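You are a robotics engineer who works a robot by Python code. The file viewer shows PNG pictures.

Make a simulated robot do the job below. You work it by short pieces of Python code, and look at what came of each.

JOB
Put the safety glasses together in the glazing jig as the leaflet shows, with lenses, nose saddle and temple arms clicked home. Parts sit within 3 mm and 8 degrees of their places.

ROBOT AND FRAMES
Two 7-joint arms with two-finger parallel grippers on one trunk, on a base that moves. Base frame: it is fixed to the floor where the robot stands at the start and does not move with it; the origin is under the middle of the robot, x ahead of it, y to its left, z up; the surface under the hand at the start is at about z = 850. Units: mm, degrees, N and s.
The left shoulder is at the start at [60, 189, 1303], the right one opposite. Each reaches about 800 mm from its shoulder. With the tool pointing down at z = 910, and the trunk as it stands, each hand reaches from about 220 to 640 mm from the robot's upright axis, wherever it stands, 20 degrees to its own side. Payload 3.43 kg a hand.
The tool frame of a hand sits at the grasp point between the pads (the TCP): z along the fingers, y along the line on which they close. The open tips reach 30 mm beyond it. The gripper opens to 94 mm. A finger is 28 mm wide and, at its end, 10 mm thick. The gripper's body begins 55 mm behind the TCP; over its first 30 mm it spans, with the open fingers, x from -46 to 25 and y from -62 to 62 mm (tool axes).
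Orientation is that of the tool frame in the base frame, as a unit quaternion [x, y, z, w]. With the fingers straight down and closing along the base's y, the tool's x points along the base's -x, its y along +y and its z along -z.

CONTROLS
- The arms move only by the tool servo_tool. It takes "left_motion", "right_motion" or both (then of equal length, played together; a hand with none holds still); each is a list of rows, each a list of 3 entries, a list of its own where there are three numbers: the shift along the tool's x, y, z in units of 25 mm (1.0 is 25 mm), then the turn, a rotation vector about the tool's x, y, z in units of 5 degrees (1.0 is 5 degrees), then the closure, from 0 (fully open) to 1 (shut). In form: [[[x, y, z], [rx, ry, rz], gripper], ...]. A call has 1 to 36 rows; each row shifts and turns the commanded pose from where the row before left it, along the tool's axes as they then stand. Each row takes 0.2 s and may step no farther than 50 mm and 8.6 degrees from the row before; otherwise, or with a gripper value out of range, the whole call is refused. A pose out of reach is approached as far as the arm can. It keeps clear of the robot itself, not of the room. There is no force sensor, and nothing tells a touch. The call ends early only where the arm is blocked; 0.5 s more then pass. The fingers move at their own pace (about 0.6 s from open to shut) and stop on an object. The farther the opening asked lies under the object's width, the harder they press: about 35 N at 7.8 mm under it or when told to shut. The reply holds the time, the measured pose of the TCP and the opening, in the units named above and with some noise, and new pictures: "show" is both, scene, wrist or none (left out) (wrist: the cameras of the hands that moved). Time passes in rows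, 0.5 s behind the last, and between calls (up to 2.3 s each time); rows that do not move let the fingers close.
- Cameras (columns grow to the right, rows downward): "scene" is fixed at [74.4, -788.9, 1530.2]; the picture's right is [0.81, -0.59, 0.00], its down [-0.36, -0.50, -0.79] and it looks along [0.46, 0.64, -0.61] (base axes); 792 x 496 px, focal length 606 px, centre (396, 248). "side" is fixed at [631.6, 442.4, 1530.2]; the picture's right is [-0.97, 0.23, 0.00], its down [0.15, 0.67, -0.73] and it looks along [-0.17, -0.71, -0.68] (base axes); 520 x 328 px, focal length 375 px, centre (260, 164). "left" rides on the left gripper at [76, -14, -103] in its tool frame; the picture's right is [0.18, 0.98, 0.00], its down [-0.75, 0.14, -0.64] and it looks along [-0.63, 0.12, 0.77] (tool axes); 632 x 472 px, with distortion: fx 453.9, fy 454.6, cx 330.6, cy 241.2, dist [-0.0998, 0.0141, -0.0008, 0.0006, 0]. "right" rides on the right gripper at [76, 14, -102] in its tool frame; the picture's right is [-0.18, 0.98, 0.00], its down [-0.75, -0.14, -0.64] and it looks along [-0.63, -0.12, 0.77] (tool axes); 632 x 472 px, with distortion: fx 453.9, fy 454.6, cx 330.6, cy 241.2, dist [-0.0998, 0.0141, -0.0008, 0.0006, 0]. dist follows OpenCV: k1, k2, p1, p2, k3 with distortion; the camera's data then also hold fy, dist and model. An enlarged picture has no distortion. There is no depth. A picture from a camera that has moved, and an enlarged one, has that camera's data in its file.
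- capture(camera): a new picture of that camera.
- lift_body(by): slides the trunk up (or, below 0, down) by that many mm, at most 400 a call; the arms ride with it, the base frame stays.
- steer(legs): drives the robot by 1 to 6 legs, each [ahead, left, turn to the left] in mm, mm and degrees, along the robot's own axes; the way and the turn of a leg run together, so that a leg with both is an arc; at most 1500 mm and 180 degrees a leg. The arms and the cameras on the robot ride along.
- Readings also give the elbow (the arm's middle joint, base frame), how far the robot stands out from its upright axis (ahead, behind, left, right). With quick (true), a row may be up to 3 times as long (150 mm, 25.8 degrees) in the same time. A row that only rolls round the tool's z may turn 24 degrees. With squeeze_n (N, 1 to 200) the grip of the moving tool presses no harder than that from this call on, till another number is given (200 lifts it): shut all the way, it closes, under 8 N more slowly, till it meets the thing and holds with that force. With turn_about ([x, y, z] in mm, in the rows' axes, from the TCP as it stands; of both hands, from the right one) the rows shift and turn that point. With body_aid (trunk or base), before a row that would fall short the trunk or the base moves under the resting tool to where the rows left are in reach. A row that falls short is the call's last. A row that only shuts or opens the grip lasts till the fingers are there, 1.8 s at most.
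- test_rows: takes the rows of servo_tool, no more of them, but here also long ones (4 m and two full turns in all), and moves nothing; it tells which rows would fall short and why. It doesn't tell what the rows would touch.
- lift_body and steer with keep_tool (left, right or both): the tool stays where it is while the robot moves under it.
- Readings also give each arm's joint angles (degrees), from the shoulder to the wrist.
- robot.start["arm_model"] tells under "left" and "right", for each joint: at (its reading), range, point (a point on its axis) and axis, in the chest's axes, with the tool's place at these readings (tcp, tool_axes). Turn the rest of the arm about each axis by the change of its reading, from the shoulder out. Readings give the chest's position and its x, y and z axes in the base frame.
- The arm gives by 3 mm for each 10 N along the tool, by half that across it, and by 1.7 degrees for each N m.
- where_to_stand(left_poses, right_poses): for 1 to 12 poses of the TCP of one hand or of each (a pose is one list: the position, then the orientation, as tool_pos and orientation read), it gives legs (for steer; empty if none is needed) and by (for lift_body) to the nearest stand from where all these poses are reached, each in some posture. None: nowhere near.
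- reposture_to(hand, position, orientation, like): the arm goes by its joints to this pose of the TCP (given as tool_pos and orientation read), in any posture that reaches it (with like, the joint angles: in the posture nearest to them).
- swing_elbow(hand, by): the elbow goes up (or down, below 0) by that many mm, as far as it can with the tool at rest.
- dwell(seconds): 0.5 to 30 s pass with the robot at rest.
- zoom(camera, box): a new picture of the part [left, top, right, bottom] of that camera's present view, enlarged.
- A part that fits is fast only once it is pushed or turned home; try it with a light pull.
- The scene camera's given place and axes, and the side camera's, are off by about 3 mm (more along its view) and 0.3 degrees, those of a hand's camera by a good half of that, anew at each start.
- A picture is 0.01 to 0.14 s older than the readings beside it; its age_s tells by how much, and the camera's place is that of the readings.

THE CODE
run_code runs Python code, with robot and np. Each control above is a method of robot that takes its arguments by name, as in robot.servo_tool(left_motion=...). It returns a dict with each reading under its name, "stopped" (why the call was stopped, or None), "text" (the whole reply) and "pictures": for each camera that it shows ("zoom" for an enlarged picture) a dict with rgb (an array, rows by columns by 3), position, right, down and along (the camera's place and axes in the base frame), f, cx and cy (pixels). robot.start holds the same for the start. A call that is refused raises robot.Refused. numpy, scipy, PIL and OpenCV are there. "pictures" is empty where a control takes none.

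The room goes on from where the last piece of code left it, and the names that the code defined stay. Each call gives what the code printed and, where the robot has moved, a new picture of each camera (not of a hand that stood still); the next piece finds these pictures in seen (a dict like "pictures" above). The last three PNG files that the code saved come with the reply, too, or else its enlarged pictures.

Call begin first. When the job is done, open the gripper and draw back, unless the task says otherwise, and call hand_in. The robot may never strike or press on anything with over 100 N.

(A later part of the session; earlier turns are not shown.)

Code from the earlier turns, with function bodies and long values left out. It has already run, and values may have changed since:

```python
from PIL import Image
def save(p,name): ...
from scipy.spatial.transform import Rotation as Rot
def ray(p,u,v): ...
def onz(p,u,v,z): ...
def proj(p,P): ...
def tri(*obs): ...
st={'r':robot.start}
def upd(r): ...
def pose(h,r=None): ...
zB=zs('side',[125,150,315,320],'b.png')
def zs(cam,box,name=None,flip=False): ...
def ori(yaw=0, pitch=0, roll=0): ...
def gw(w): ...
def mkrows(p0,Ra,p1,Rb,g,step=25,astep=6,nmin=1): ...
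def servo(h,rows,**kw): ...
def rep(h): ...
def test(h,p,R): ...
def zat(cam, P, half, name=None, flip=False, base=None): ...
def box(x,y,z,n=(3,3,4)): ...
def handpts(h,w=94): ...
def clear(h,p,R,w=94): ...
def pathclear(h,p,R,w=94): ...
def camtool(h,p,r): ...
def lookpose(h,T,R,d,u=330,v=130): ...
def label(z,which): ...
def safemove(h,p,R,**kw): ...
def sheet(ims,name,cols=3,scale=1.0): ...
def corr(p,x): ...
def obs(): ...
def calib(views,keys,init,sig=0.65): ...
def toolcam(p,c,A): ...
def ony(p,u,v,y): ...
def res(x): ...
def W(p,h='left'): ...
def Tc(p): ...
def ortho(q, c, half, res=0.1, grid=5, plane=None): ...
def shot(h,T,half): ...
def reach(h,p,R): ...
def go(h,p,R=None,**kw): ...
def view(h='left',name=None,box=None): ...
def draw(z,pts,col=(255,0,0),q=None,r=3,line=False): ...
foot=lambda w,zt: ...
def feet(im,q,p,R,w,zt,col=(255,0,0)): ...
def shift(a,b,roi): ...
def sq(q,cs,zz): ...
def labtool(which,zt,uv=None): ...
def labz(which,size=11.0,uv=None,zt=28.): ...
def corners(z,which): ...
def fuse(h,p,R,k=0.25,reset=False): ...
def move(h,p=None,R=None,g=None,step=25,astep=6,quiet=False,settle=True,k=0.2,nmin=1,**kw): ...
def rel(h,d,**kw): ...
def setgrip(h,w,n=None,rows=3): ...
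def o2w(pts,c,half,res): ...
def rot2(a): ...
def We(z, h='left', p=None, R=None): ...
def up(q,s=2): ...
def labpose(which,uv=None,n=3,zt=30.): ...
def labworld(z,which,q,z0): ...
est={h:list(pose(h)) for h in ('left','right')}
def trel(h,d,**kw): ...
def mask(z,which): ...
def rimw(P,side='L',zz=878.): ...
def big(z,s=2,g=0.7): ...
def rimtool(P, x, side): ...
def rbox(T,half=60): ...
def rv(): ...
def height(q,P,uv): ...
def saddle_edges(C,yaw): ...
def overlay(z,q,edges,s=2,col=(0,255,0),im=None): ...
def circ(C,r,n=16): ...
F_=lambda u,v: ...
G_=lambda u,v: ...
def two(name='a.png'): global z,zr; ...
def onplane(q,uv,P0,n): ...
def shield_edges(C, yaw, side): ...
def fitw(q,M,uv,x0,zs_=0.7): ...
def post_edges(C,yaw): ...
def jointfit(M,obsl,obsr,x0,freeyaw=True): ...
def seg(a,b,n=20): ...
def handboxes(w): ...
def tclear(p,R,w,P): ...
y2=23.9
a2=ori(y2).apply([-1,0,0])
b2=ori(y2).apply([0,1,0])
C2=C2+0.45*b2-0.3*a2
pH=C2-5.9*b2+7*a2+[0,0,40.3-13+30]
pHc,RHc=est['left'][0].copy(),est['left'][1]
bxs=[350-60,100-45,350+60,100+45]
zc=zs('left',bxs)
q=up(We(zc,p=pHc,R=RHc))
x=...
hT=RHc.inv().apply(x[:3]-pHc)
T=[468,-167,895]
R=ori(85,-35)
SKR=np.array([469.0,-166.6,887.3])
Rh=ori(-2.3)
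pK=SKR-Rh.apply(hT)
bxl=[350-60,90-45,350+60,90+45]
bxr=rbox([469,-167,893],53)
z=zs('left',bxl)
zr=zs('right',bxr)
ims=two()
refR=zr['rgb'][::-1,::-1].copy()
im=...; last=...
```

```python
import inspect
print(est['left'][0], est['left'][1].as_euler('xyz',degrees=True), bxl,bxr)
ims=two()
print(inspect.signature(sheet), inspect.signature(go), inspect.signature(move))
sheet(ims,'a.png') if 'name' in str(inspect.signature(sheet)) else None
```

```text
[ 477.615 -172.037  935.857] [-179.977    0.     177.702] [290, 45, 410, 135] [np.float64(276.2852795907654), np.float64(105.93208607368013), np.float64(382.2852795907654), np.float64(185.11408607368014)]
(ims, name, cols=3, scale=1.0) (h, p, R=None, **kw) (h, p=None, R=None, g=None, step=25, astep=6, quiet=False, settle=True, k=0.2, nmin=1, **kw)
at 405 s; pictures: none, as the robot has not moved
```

View a.png

```text
The path a.png is not an absolute path, it should start with `/`. Maybe you meant /a.png?
```

```python
sheet(ims,'b.png',cols=2)
```

```text
at 405 s; pictures: b.png
```

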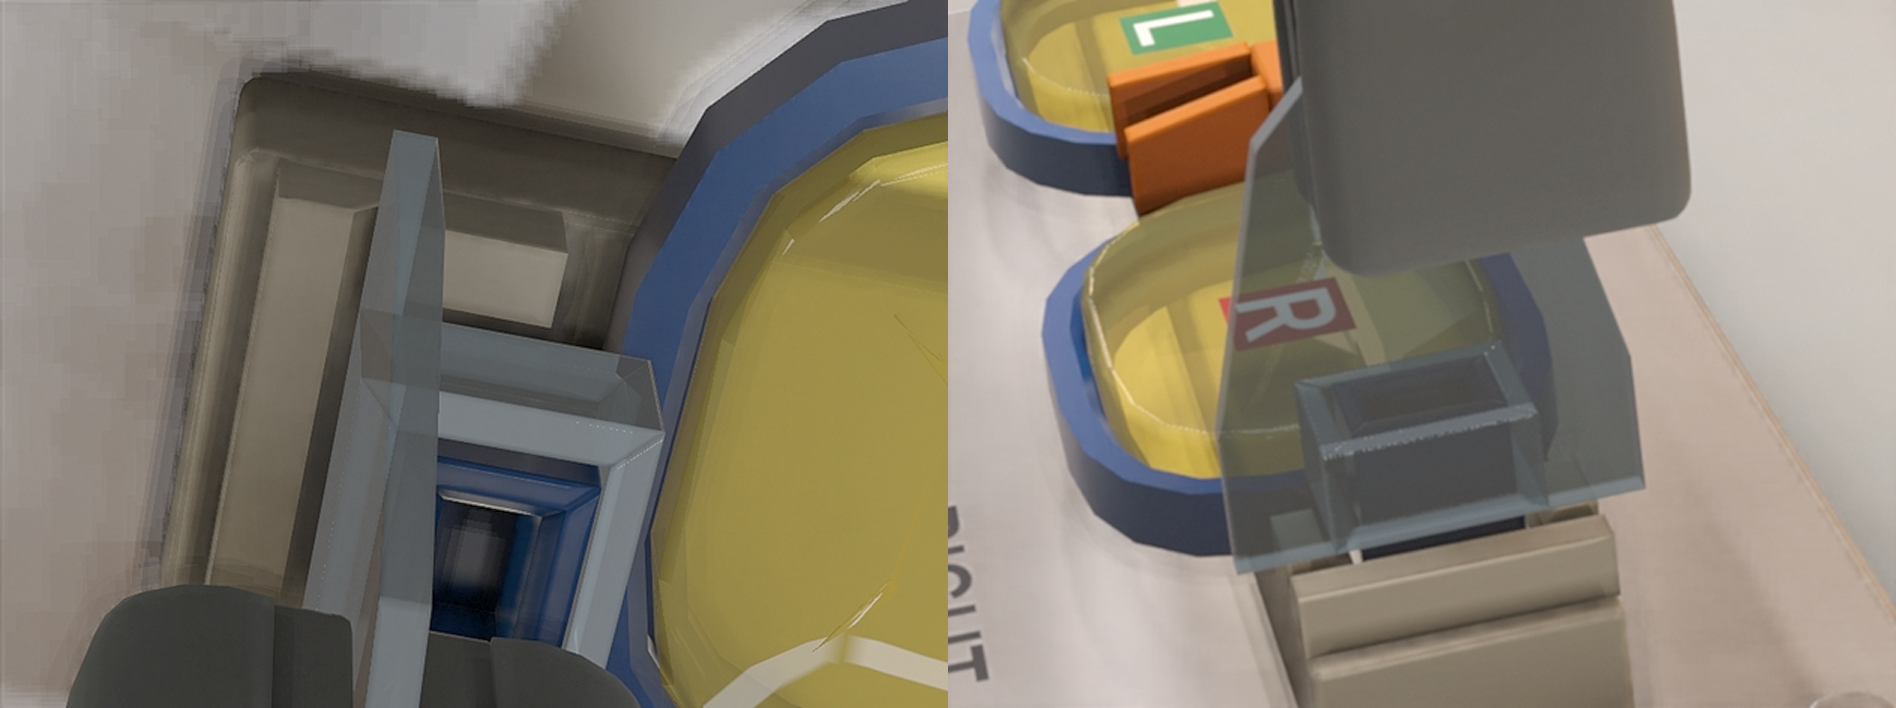

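```python
a0=rv();print(a0.shape)
outs=[a0]
for i in range(4):
    rel('left',[0,0,-1.0],quiet=True)
    a1=rv();outs.append(a1)
    print(est['left'][0][2].round(2),'collar',shift(a0,a1,(220,220,410,360)),'finger',shift(a0,a1,(300,100,510,200)),'frame',shift(a0,a1,(40,200,170,380)))
ims=two();sheet(ims,'b.png',cols=2)
```

```text
(472, 632, 3)
934.86 collar [1.89 0.14 0.99] finger [2.47 0.75 1.  ] frame [ 1.26 -0.19  1.  ]
933.86 collar [3.09 1.15 0.97] finger [4.18 2.44 1.  ] frame [2.27 0.2  1.  ]
932.86 collar [4.33 1.45 0.97] finger [5.68 3.47 1.  ] frame [3.38 0.12 1.  ]
  deviation left [-0.2 -0.8  3.4] [-0.02  0.11 -0.12]
931.86 collar [4.48 1.23 0.96] finger [6.09 3.29 1.  ] frame [ 3.97 -0.1   1.  ]
at 407 s; pictures: scene, side, b.png
```

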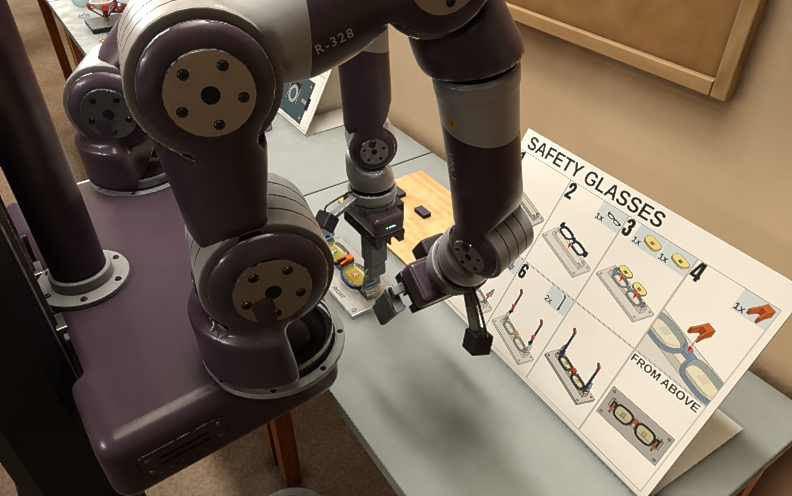

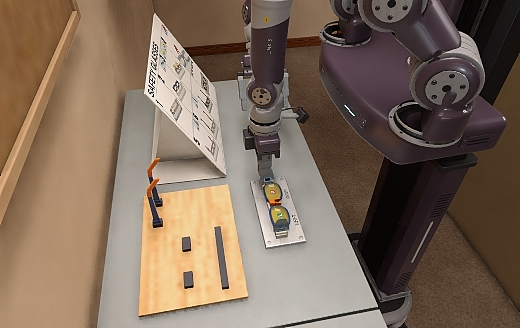

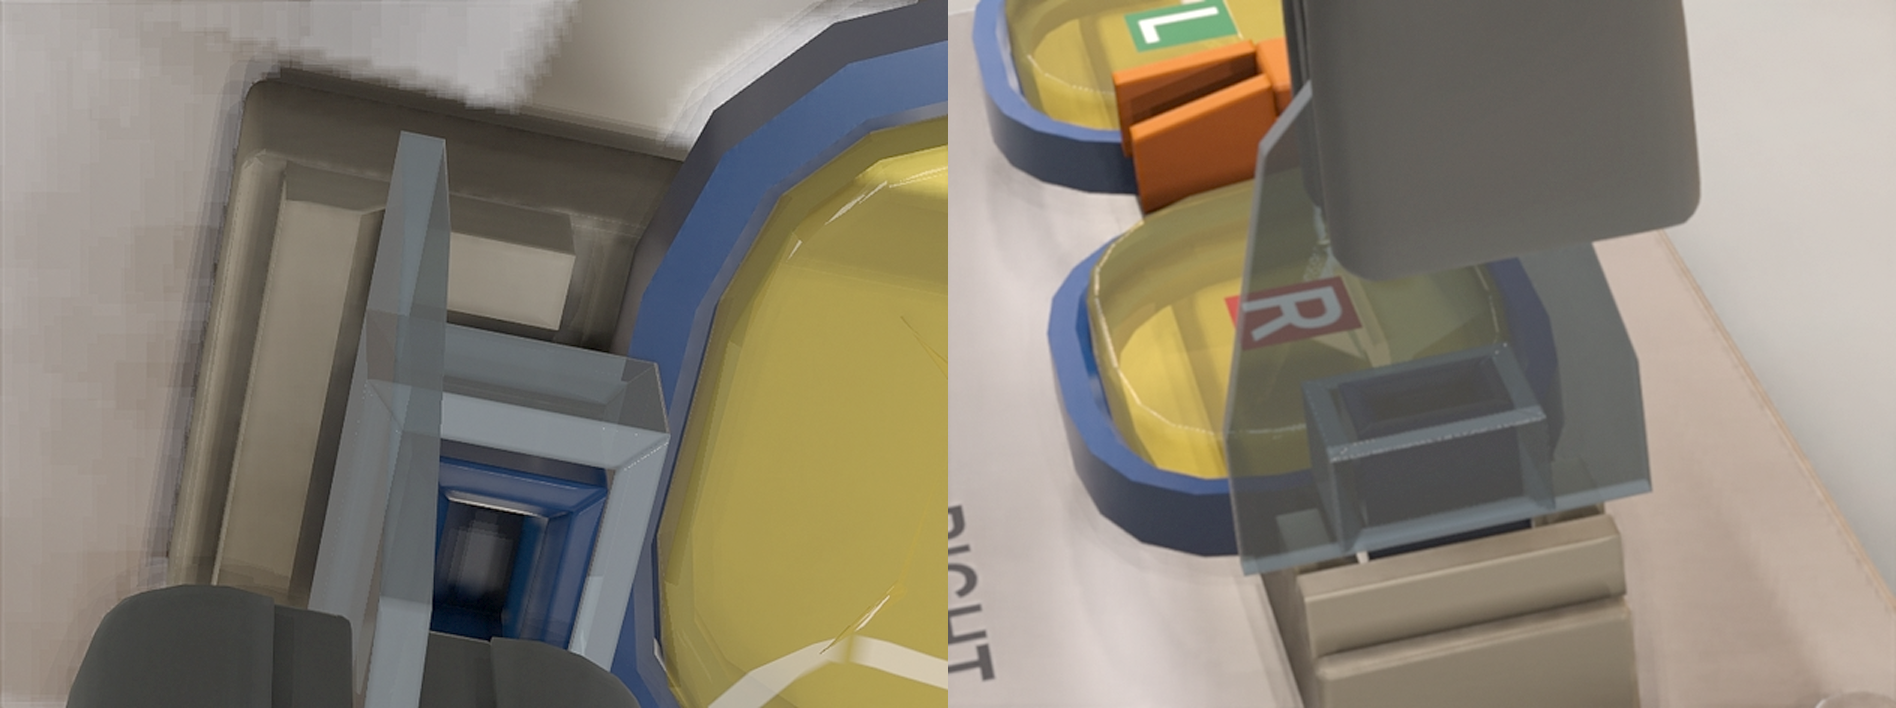

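```python
rel('left',[0,0,3.3],quiet=True)
setgrip('left',14)
a2=rv();print('collar',shift(a0,a2,(220,220,410,360)),'frame',shift(a0,a2,(40,200,170,380)))
rel('left',[0,0,35],step=10)
a3=rv();print('collar',shift(a0,a3,(220,220,410,360)),'frame',shift(a0,a3,(40,200,170,380)))
zr=shot('right',[470,-166,886],16);z=shot('left',[470,-166,886],16)
sheet([big(z,1.5),big({'rgb':zr['rgb'][::-1,::-1]},1.5)],'b.png',cols=2)
```

```text
left [ 477.2 -172.2  935.2] ypr [-2.29  0.11 -0.  ] w 13.8 t 408.9
collar [0.71 1.73 0.97] frame [0.3  0.82 1.  ]
left [ 478.  -173.5  970.5] ypr [-2.29  0.11 -0.12] w 13.8 t 410.3
collar [1.45 1.03 0.95] frame [1.06 0.67 1.  ]
at 410 s; pictures: scene, left, side, b.png
```

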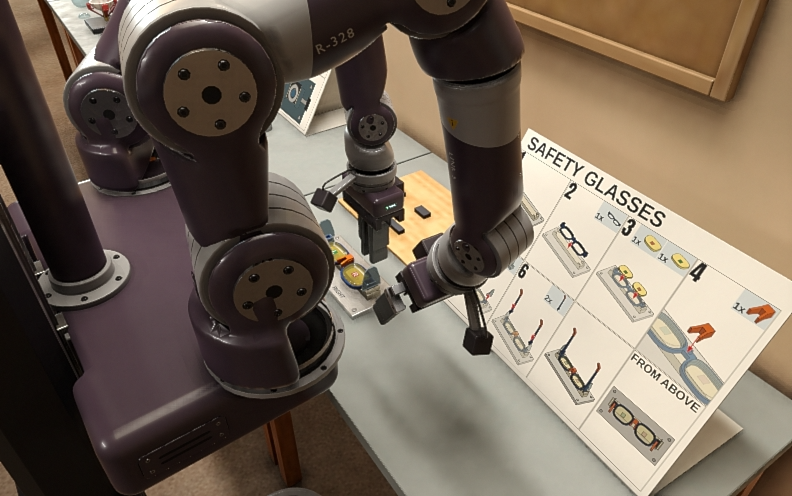

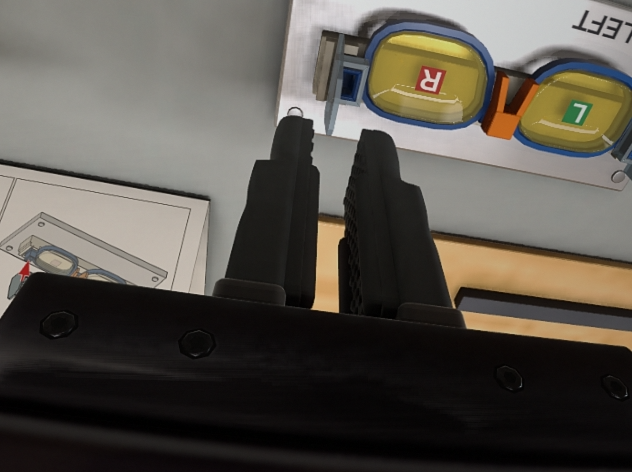

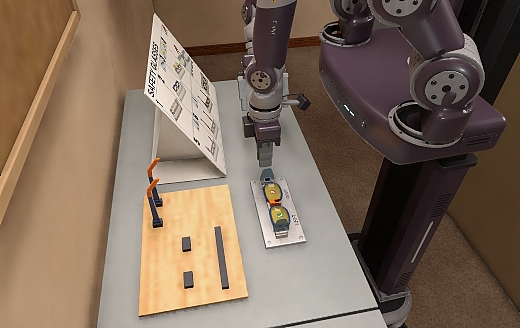

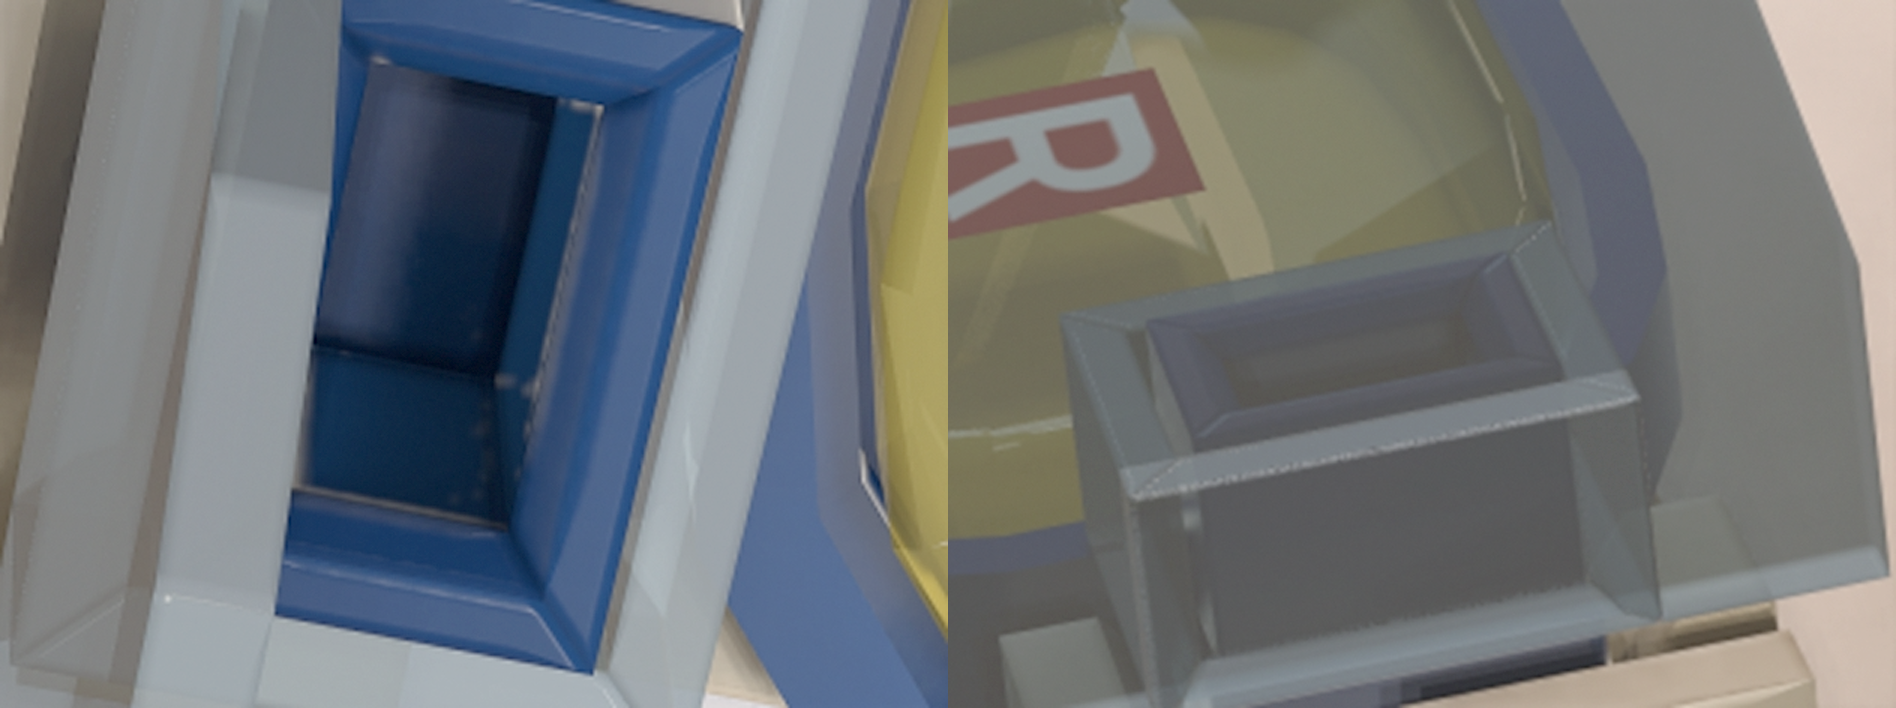

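```python
zR=shot('left',[470,-166,890],55); qR=We(zR)
pR=est['left'][0].copy()
go('left',pR+np.array([5.5,141.6,0]),est['left'][1])
zL=shot('left',[475.5,-24.5,890],55); qL=We(zL)
sheet([big(zR,1.5),big(zL,1.5)],'b.png',cols=2)
f=robot.capture(camera='right')['pictures']['right'];Image.fromarray(f['rgb'][::-1,::-1]).resize((1264,944)).save('c.png')
```

```text
left [482.5 -30.2 969.7] ypr [-2.41 -0.11  0.23] w 13.8 t 412.2
at 412 s; pictures: scene, left, side, b.png, c.png
```

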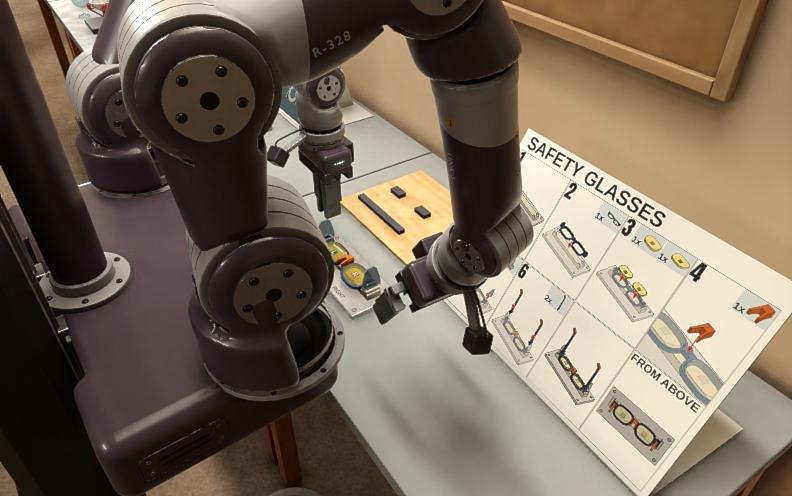

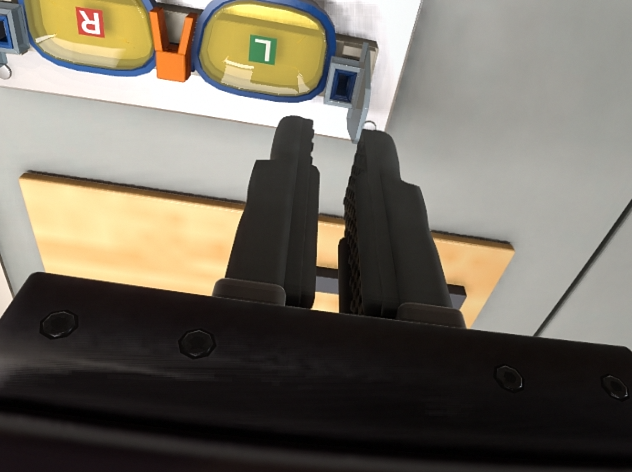

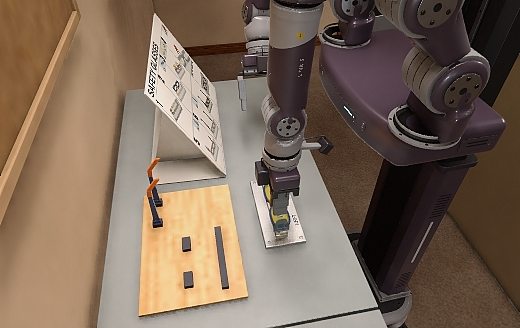

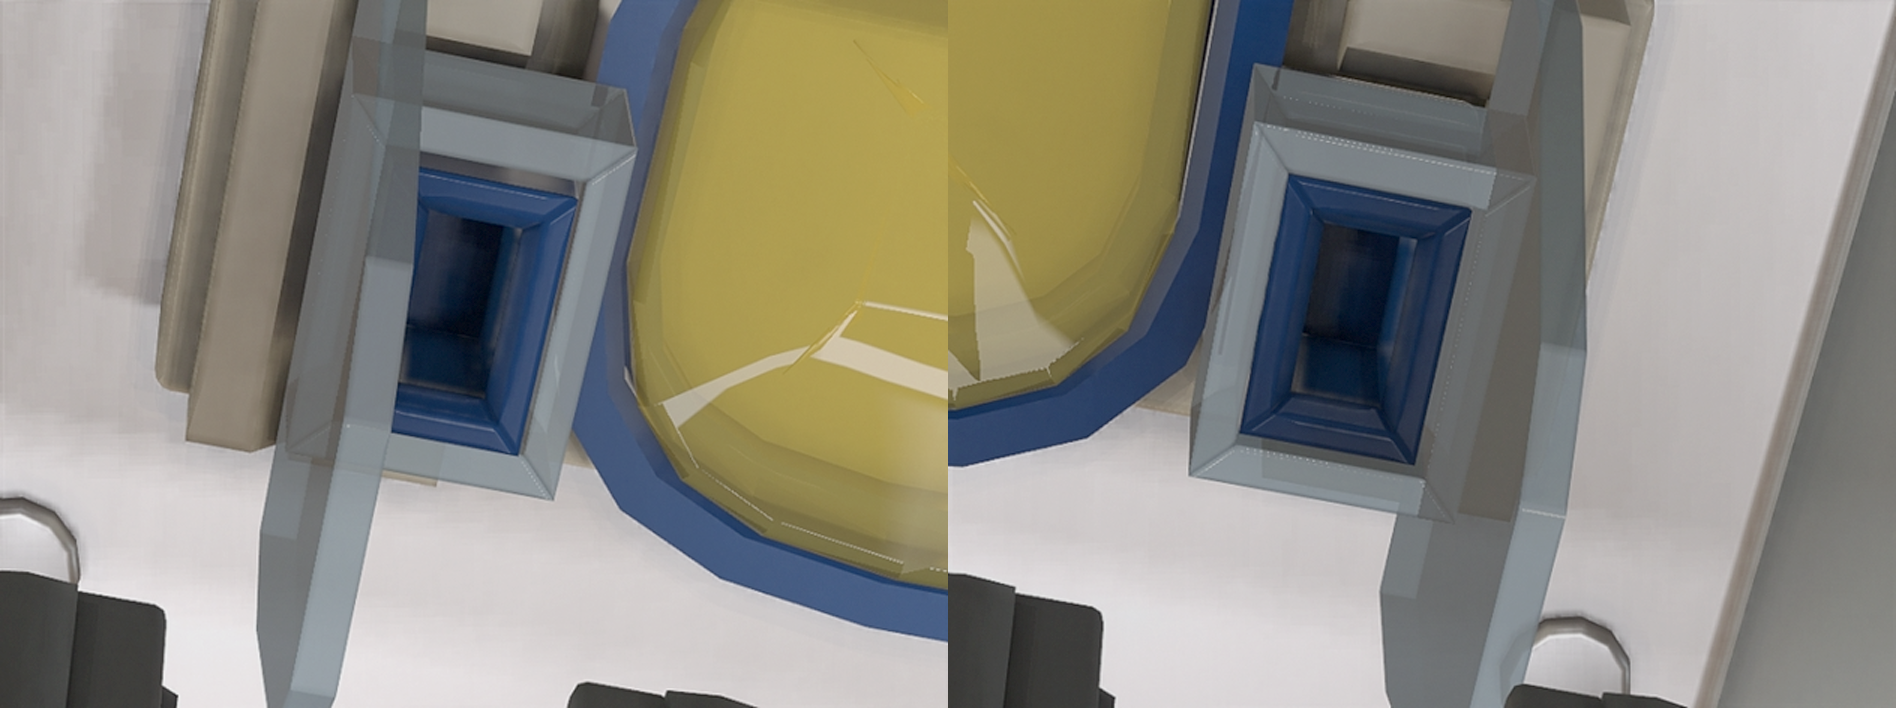

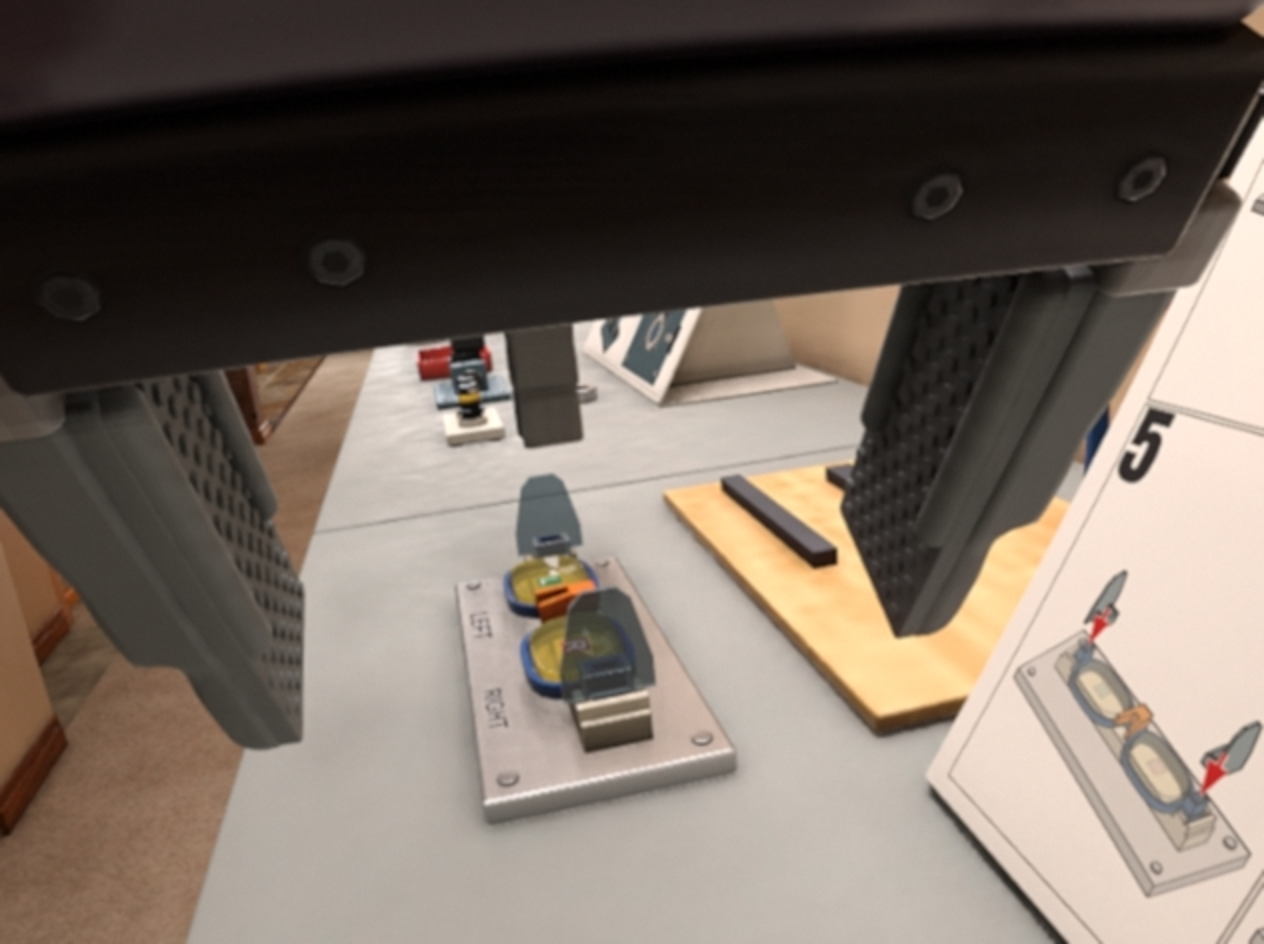

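```python
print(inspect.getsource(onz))
uR=up(qR,1.5);uL=up(qL,1.5)
for nm,u_,pts,zz in [('plateR',uR,[(368,260),(412,263),(390,430),(347,425)],918),('plateL',uL,[(592,345),(637,350),(617,515),(574,510)],918),
   ('collarR',uR,[(355,93),(637,150),(553,499),(286,453)],887),('collarL',uL,[(308,122),(587,178),(508,522),(242,474)],887),
   ('postR',uR,[(578,199),(518,456)],887.7),('postL',uL,[(341,174),(523,208),(466,464),(291,434)],887.7)]:
    P_=np.array([onz(u_,p_,zz) for p_ in pts]).reshape(-1,3);print(nm,P_.round(1).tolist(),P_.mean(0).round(1))
```

```text
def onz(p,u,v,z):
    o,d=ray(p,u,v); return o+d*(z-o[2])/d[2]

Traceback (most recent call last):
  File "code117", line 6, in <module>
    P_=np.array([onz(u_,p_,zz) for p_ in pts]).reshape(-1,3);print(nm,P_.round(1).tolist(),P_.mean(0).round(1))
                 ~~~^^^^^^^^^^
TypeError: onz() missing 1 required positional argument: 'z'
at 412 s; pictures: none, as the robot has not moved
```

```python
for nm,u_,pts,zz in [('plateR',uR,[(368,260),(412,263),(390,430),(347,425)],918),('plateL',uL,[(592,345),(637,350),(617,515),(574,510)],918),
   ('collarR',uR,[(355,93),(637,150),(553,499),(286,453)],887),('collarL',uL,[(308,122),(587,178),(508,522),(242,474)],887),
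   ('postR',uR,[(578,199),(518,456)],887.7),('postL',uL,[(341,174),(523,208),(466,464),(291,434)],887.7)]:
    P_=np.array([onz(u_,*p_,zz) for p_ in pts]).reshape(-1,3);print(nm,P_.round(1).tolist(),P_.mean(0).round(1))
```

```text
plateR [[457.7, -172.5, 918.0], [457.5, -170.7, 918.0], [464.5, -170.5, 918.0], [464.6, -172.3, 918.0]] [ 461.1 -171.5  918. ]
plateL [[464.9, -20.7, 918.0], [464.9, -18.8, 918.0], [472.0, -18.2, 918.0], [472.0, -20.1, 918.0]] [468.4 -19.5 918. ]
collarR [[461.2, -172.3, 887.0], [461.8, -158.5, 887.0], [479.5, -159.2, 887.0], [479.2, -172.9, 887.0]] [ 470.4 -165.7  887. ]
collarL [[468.0, -32.1, 887.0], [468.6, -18.4, 887.0], [486.3, -19.0, 887.0], [485.7, -32.8, 887.0]] [477.2 -25.5 887. ]
postR [[464.3, -160.9, 887.7], [477.3, -161.4, 887.7]] [ 470.8 -161.2  887.7]
postL [[470.0, -30.2, 887.7], [470.2, -21.3, 887.7], [483.3, -21.7, 887.7], [483.0, -30.6, 887.7]] [476.6 -25.9 887.7]
at 412 s; pictures: none, as the robot has not moved
```

```python
SL=np.array([476.6,-25.9,887.7]);SR=np.array([470.6,-165.7,887.7])
R0=ori(-2.3,0,0)
print(reach('left',[735,-110.3,1045],R0)[0],reach('left',[735,-170.5,1045],R0)[0],reach('left',[735,-170.5,955],R0)[0])
go('left',[540,-50,1045],R0,g=gw(24))
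go('left',[700,-110,1055],R0)
z=shot('left',[730,-110.3,930],110);Image.fromarray(big(z,2)).save('b.png') if isinstance(big(z,2),np.ndarray) else big(z,2).save('b.png')
zA=z;qA=We(z)
```

```text
False False True
left [ 540.4  -50.8 1044.9] ypr [-0.11 -0.    0.23] w 23.6 t 413.5
left [ 700.4 -108.4 1054.9] ypr [0.01 0.11 0.12] w 23.6 t 415.2
at 415 s; pictures: scene, left, side, b.png
```

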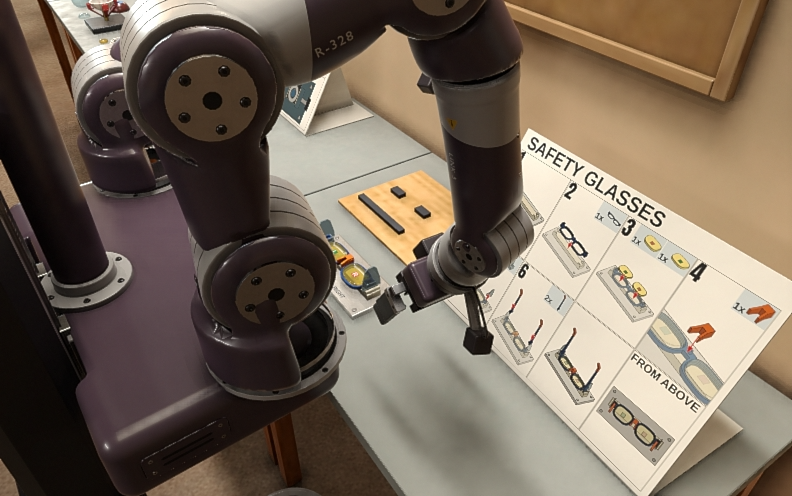

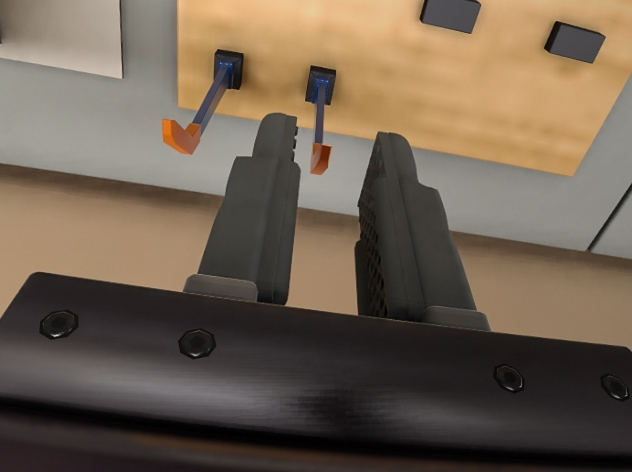

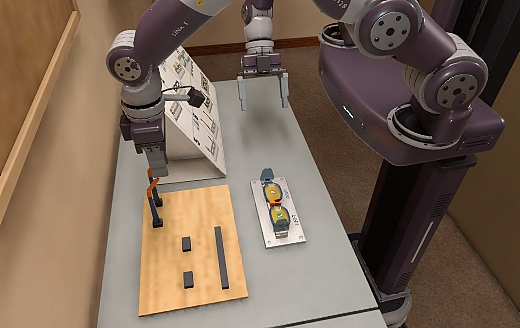

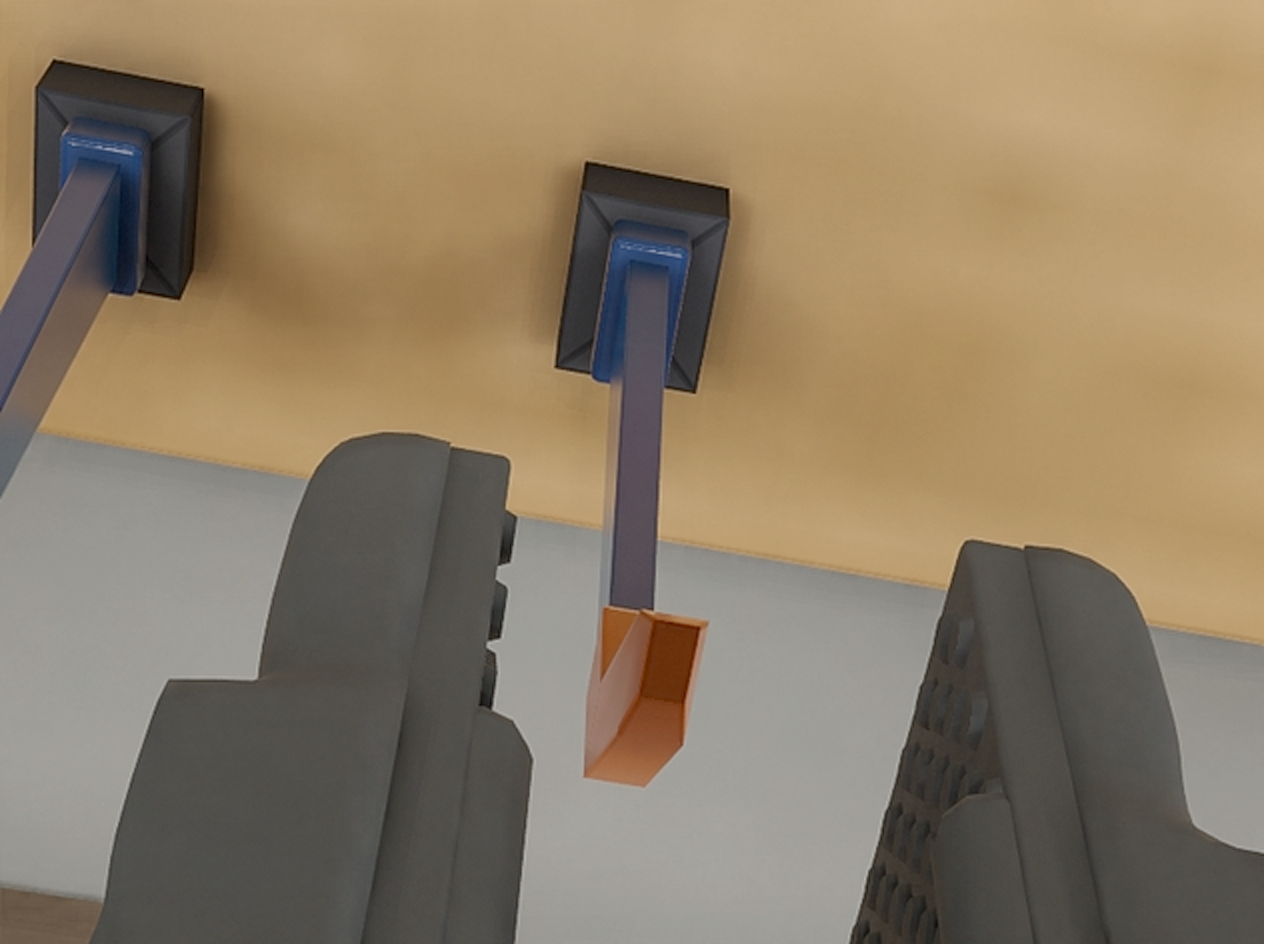

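```python
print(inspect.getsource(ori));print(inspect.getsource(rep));print(R0.as_quat())
import re
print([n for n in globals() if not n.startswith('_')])
```

```text
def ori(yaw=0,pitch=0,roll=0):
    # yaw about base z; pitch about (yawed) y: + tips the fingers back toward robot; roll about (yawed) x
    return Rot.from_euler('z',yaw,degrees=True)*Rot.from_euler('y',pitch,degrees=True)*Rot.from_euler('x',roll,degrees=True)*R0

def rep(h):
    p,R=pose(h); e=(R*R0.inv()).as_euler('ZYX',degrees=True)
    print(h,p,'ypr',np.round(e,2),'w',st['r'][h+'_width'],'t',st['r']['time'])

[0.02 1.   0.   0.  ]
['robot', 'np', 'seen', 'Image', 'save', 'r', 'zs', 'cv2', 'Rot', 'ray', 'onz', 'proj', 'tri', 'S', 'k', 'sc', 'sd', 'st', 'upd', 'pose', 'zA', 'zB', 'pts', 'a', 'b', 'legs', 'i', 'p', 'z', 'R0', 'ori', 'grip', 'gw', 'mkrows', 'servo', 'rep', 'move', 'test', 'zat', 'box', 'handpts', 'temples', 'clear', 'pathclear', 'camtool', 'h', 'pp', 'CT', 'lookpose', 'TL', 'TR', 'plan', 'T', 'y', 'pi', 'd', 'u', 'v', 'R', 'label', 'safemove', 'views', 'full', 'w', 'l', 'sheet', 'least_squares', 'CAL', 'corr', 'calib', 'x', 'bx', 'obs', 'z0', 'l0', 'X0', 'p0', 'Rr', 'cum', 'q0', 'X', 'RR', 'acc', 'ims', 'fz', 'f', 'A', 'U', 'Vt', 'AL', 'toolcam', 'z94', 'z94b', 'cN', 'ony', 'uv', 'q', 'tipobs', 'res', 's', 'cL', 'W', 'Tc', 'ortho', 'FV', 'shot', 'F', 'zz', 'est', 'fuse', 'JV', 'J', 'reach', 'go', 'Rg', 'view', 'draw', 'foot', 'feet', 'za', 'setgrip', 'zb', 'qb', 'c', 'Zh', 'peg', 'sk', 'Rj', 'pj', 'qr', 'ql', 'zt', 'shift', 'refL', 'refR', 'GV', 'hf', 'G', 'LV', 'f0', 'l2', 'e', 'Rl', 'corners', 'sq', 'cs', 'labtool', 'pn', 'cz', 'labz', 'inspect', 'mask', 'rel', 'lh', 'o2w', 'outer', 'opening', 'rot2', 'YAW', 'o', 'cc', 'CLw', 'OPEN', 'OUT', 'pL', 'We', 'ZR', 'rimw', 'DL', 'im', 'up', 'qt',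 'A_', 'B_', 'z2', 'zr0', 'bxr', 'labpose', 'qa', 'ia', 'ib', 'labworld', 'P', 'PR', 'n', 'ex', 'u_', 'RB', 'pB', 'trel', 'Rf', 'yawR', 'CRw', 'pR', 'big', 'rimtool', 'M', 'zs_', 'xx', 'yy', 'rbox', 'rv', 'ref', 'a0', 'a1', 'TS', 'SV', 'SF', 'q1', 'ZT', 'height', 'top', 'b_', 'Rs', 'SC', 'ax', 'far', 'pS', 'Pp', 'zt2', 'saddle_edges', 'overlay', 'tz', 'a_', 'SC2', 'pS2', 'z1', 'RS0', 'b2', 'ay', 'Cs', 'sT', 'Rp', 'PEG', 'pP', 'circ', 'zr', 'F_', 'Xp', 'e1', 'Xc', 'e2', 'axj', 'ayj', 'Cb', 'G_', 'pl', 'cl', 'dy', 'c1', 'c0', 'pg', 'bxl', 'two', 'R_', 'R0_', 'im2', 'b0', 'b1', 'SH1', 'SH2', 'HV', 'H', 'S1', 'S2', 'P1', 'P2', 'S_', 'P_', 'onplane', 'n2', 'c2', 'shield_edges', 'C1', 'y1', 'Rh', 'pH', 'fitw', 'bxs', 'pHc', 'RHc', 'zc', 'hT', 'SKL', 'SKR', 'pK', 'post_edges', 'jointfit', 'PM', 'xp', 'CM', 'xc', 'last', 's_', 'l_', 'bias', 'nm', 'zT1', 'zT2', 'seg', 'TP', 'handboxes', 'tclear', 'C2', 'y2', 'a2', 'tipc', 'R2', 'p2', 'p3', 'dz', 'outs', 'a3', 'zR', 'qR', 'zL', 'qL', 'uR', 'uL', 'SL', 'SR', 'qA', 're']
at 415 s; pictures: none, as the robot has not moved
```

```python
R0=Rot.from_quat([0,1,0,0]);rep('left');RV=ori(-2.3,0,0)
uA=up(qA,2)
st1=np.array([onz(uA,*p_,868) for p_ in [(582,192),(729,218),(696,392),(556,367)]]);print(st1.round(1),st1.mean(0))
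zA2=shot('left',[725,-170.5,940],110);qA2=We(zA2)
go('left',[700,-170,1055],RV)
zB=shot('left',[725,-110.3,940],110);qB=We(zB)
zB2=shot('left',[730,-170.5,930],110);qB2=We(zB2)
sheet([big(zA2,1.5),big(zB,1.5)],'b.png',cols=2)
im=big(zB2,2);(Image.fromarray(im) if isinstance(im,np.ndarray) else im).save('c.png')
for t_ in ([735,-110.3,1040],[735,-170.5,1040]): print(reach('left',t_,RV))
print(st['r']['text'])
```

```text
left [ 700.4 -108.4 1054.9] ypr [-2.29  0.12  0.11] w 23.6 t 415.2
[[ 726.1 -119.1  868. ]
 [ 726.5 -102.3  868. ]
 [ 747.4 -102.9  868. ]
 [ 746.8 -119.6  868. ]] [ 736.718 -110.965  868.   ]
Traceback (most recent call last):
  File "code121", line 5, in <module>
    go('left',[700,-170,1055],RV)
    ~~^^^^^^^^^^^^^^^^^^^^^^^^^^^
  File "code22", line 12, in go
    if kw.pop('chk',True): assert c['temple']>12 and c['leaf']>12,c
                                  ^^^^^^^^^^^^^^^^^^^^^^^^^^^^^^^
AssertionError: {'temple': 18.9, 'leaf': 0.0, 'zmin': 1024.8}
at 415 s; pictures: scene, side, 1084_zoom.png
```

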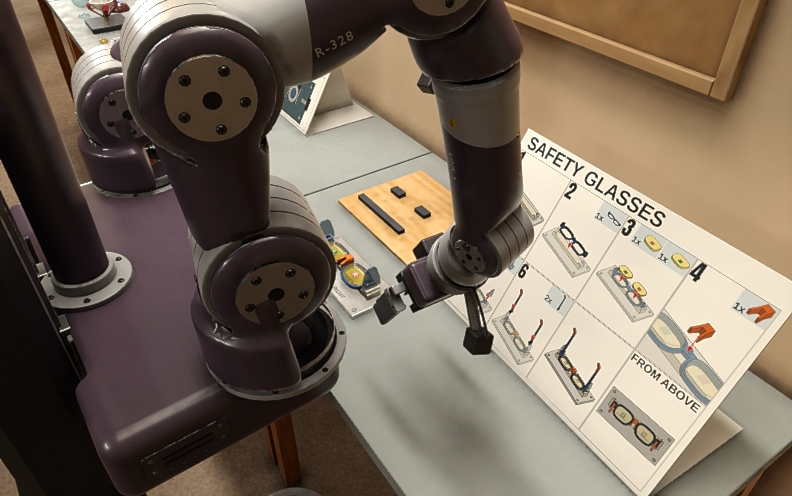

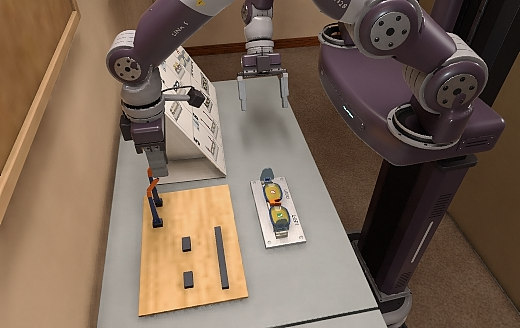

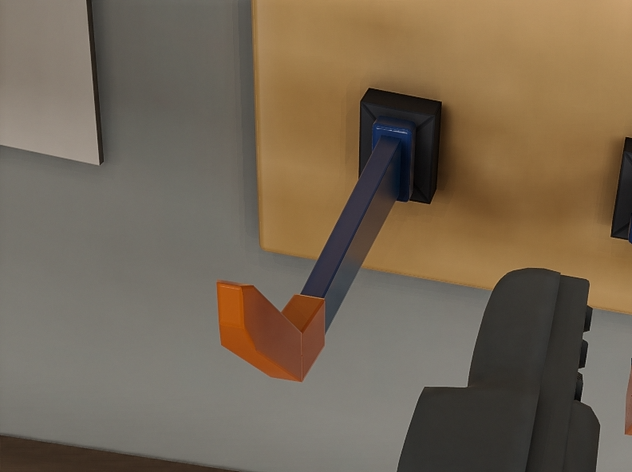

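```python
go('left',[680,-40,1055],RV)
zB=shot('left',[725,-110.3,940],110);qB=We(zB)
zB2=shot('left',[725,-170.5,940],110);qB2=We(zB2)
sheet([big(zB,1.5),big(zB2,1.5)],'b.png',cols=2)
sheet([big(zA,1.5),big(zA2,1.5)],'c.png',cols=2)
for t_ in ([735,-110.3,1040],[735,-170.5,1040]): print(reach('left',t_,RV))
print(st['r']['text'])
```

```text
left [ 680.1  -39.2 1054.9] ypr [-2.41 -0.12 -0.11] w 23.6 t 416.4
(False, 'left hand would fall short: row 3 (row 3: joint 6 at its end (1 is at the shoulder); short by 3.0 mm and 0.0 degrees; the last pose is in reach with the trunk moved by 50.0 mm; with body_aid the robot looks for a place from which the rows are in reach)')
(False, 'left hand would fall short: row 4 (row 4: joint 6 at its end (1 is at the shoulder); short by 28.0 mm and 0.0 degrees; the last pose is in reach with the trunk moved by 50.0 mm; with body_aid the robot looks for a place from which the rows are in reach)')
time: 416.4
left_tool_pos: [680.1, -39.2, 1054.9]
left_orientation: [0.021, 1.0, -0.001, 0.001]
left_width: 23.6
left_joint angles: [-2.0, 47.1, -5.8, 92.3, 0.1, 46.2, -0.6]
left_elbow: [459.0, -33.5, 1420.8]
right_tool_pos: [438.1, -338.3, 1004.1]
right_orientation: [-0.645, 0.702, 0.203, 0.221]
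right_width: 94.0
right_joint angles: [14.3, -6.3, 63.8, 111.5, 66.6, 38.1, -162.3]
right_elbow: [346.2, -435.5, 1428.3]
left joints allow a turn about the tool's z of: [170.0, -170.0]
trunk travel left (down, up): [-792.0, 198.0]
robot x, y, heading: [155.5, -213.0, 0.3]
stands out: [576.0, 258.0, 256.0, 298.0]
chest position: [154.3, -214.1, 1215.7]
chest axes: [[1.0, 0.0041, -0.0016], [-0.0041, 1.0, 0.0002], [0.0016, -0.0002, 1.0]]
at 416 s; pictures: scene, left, side, b.png, c.png
```

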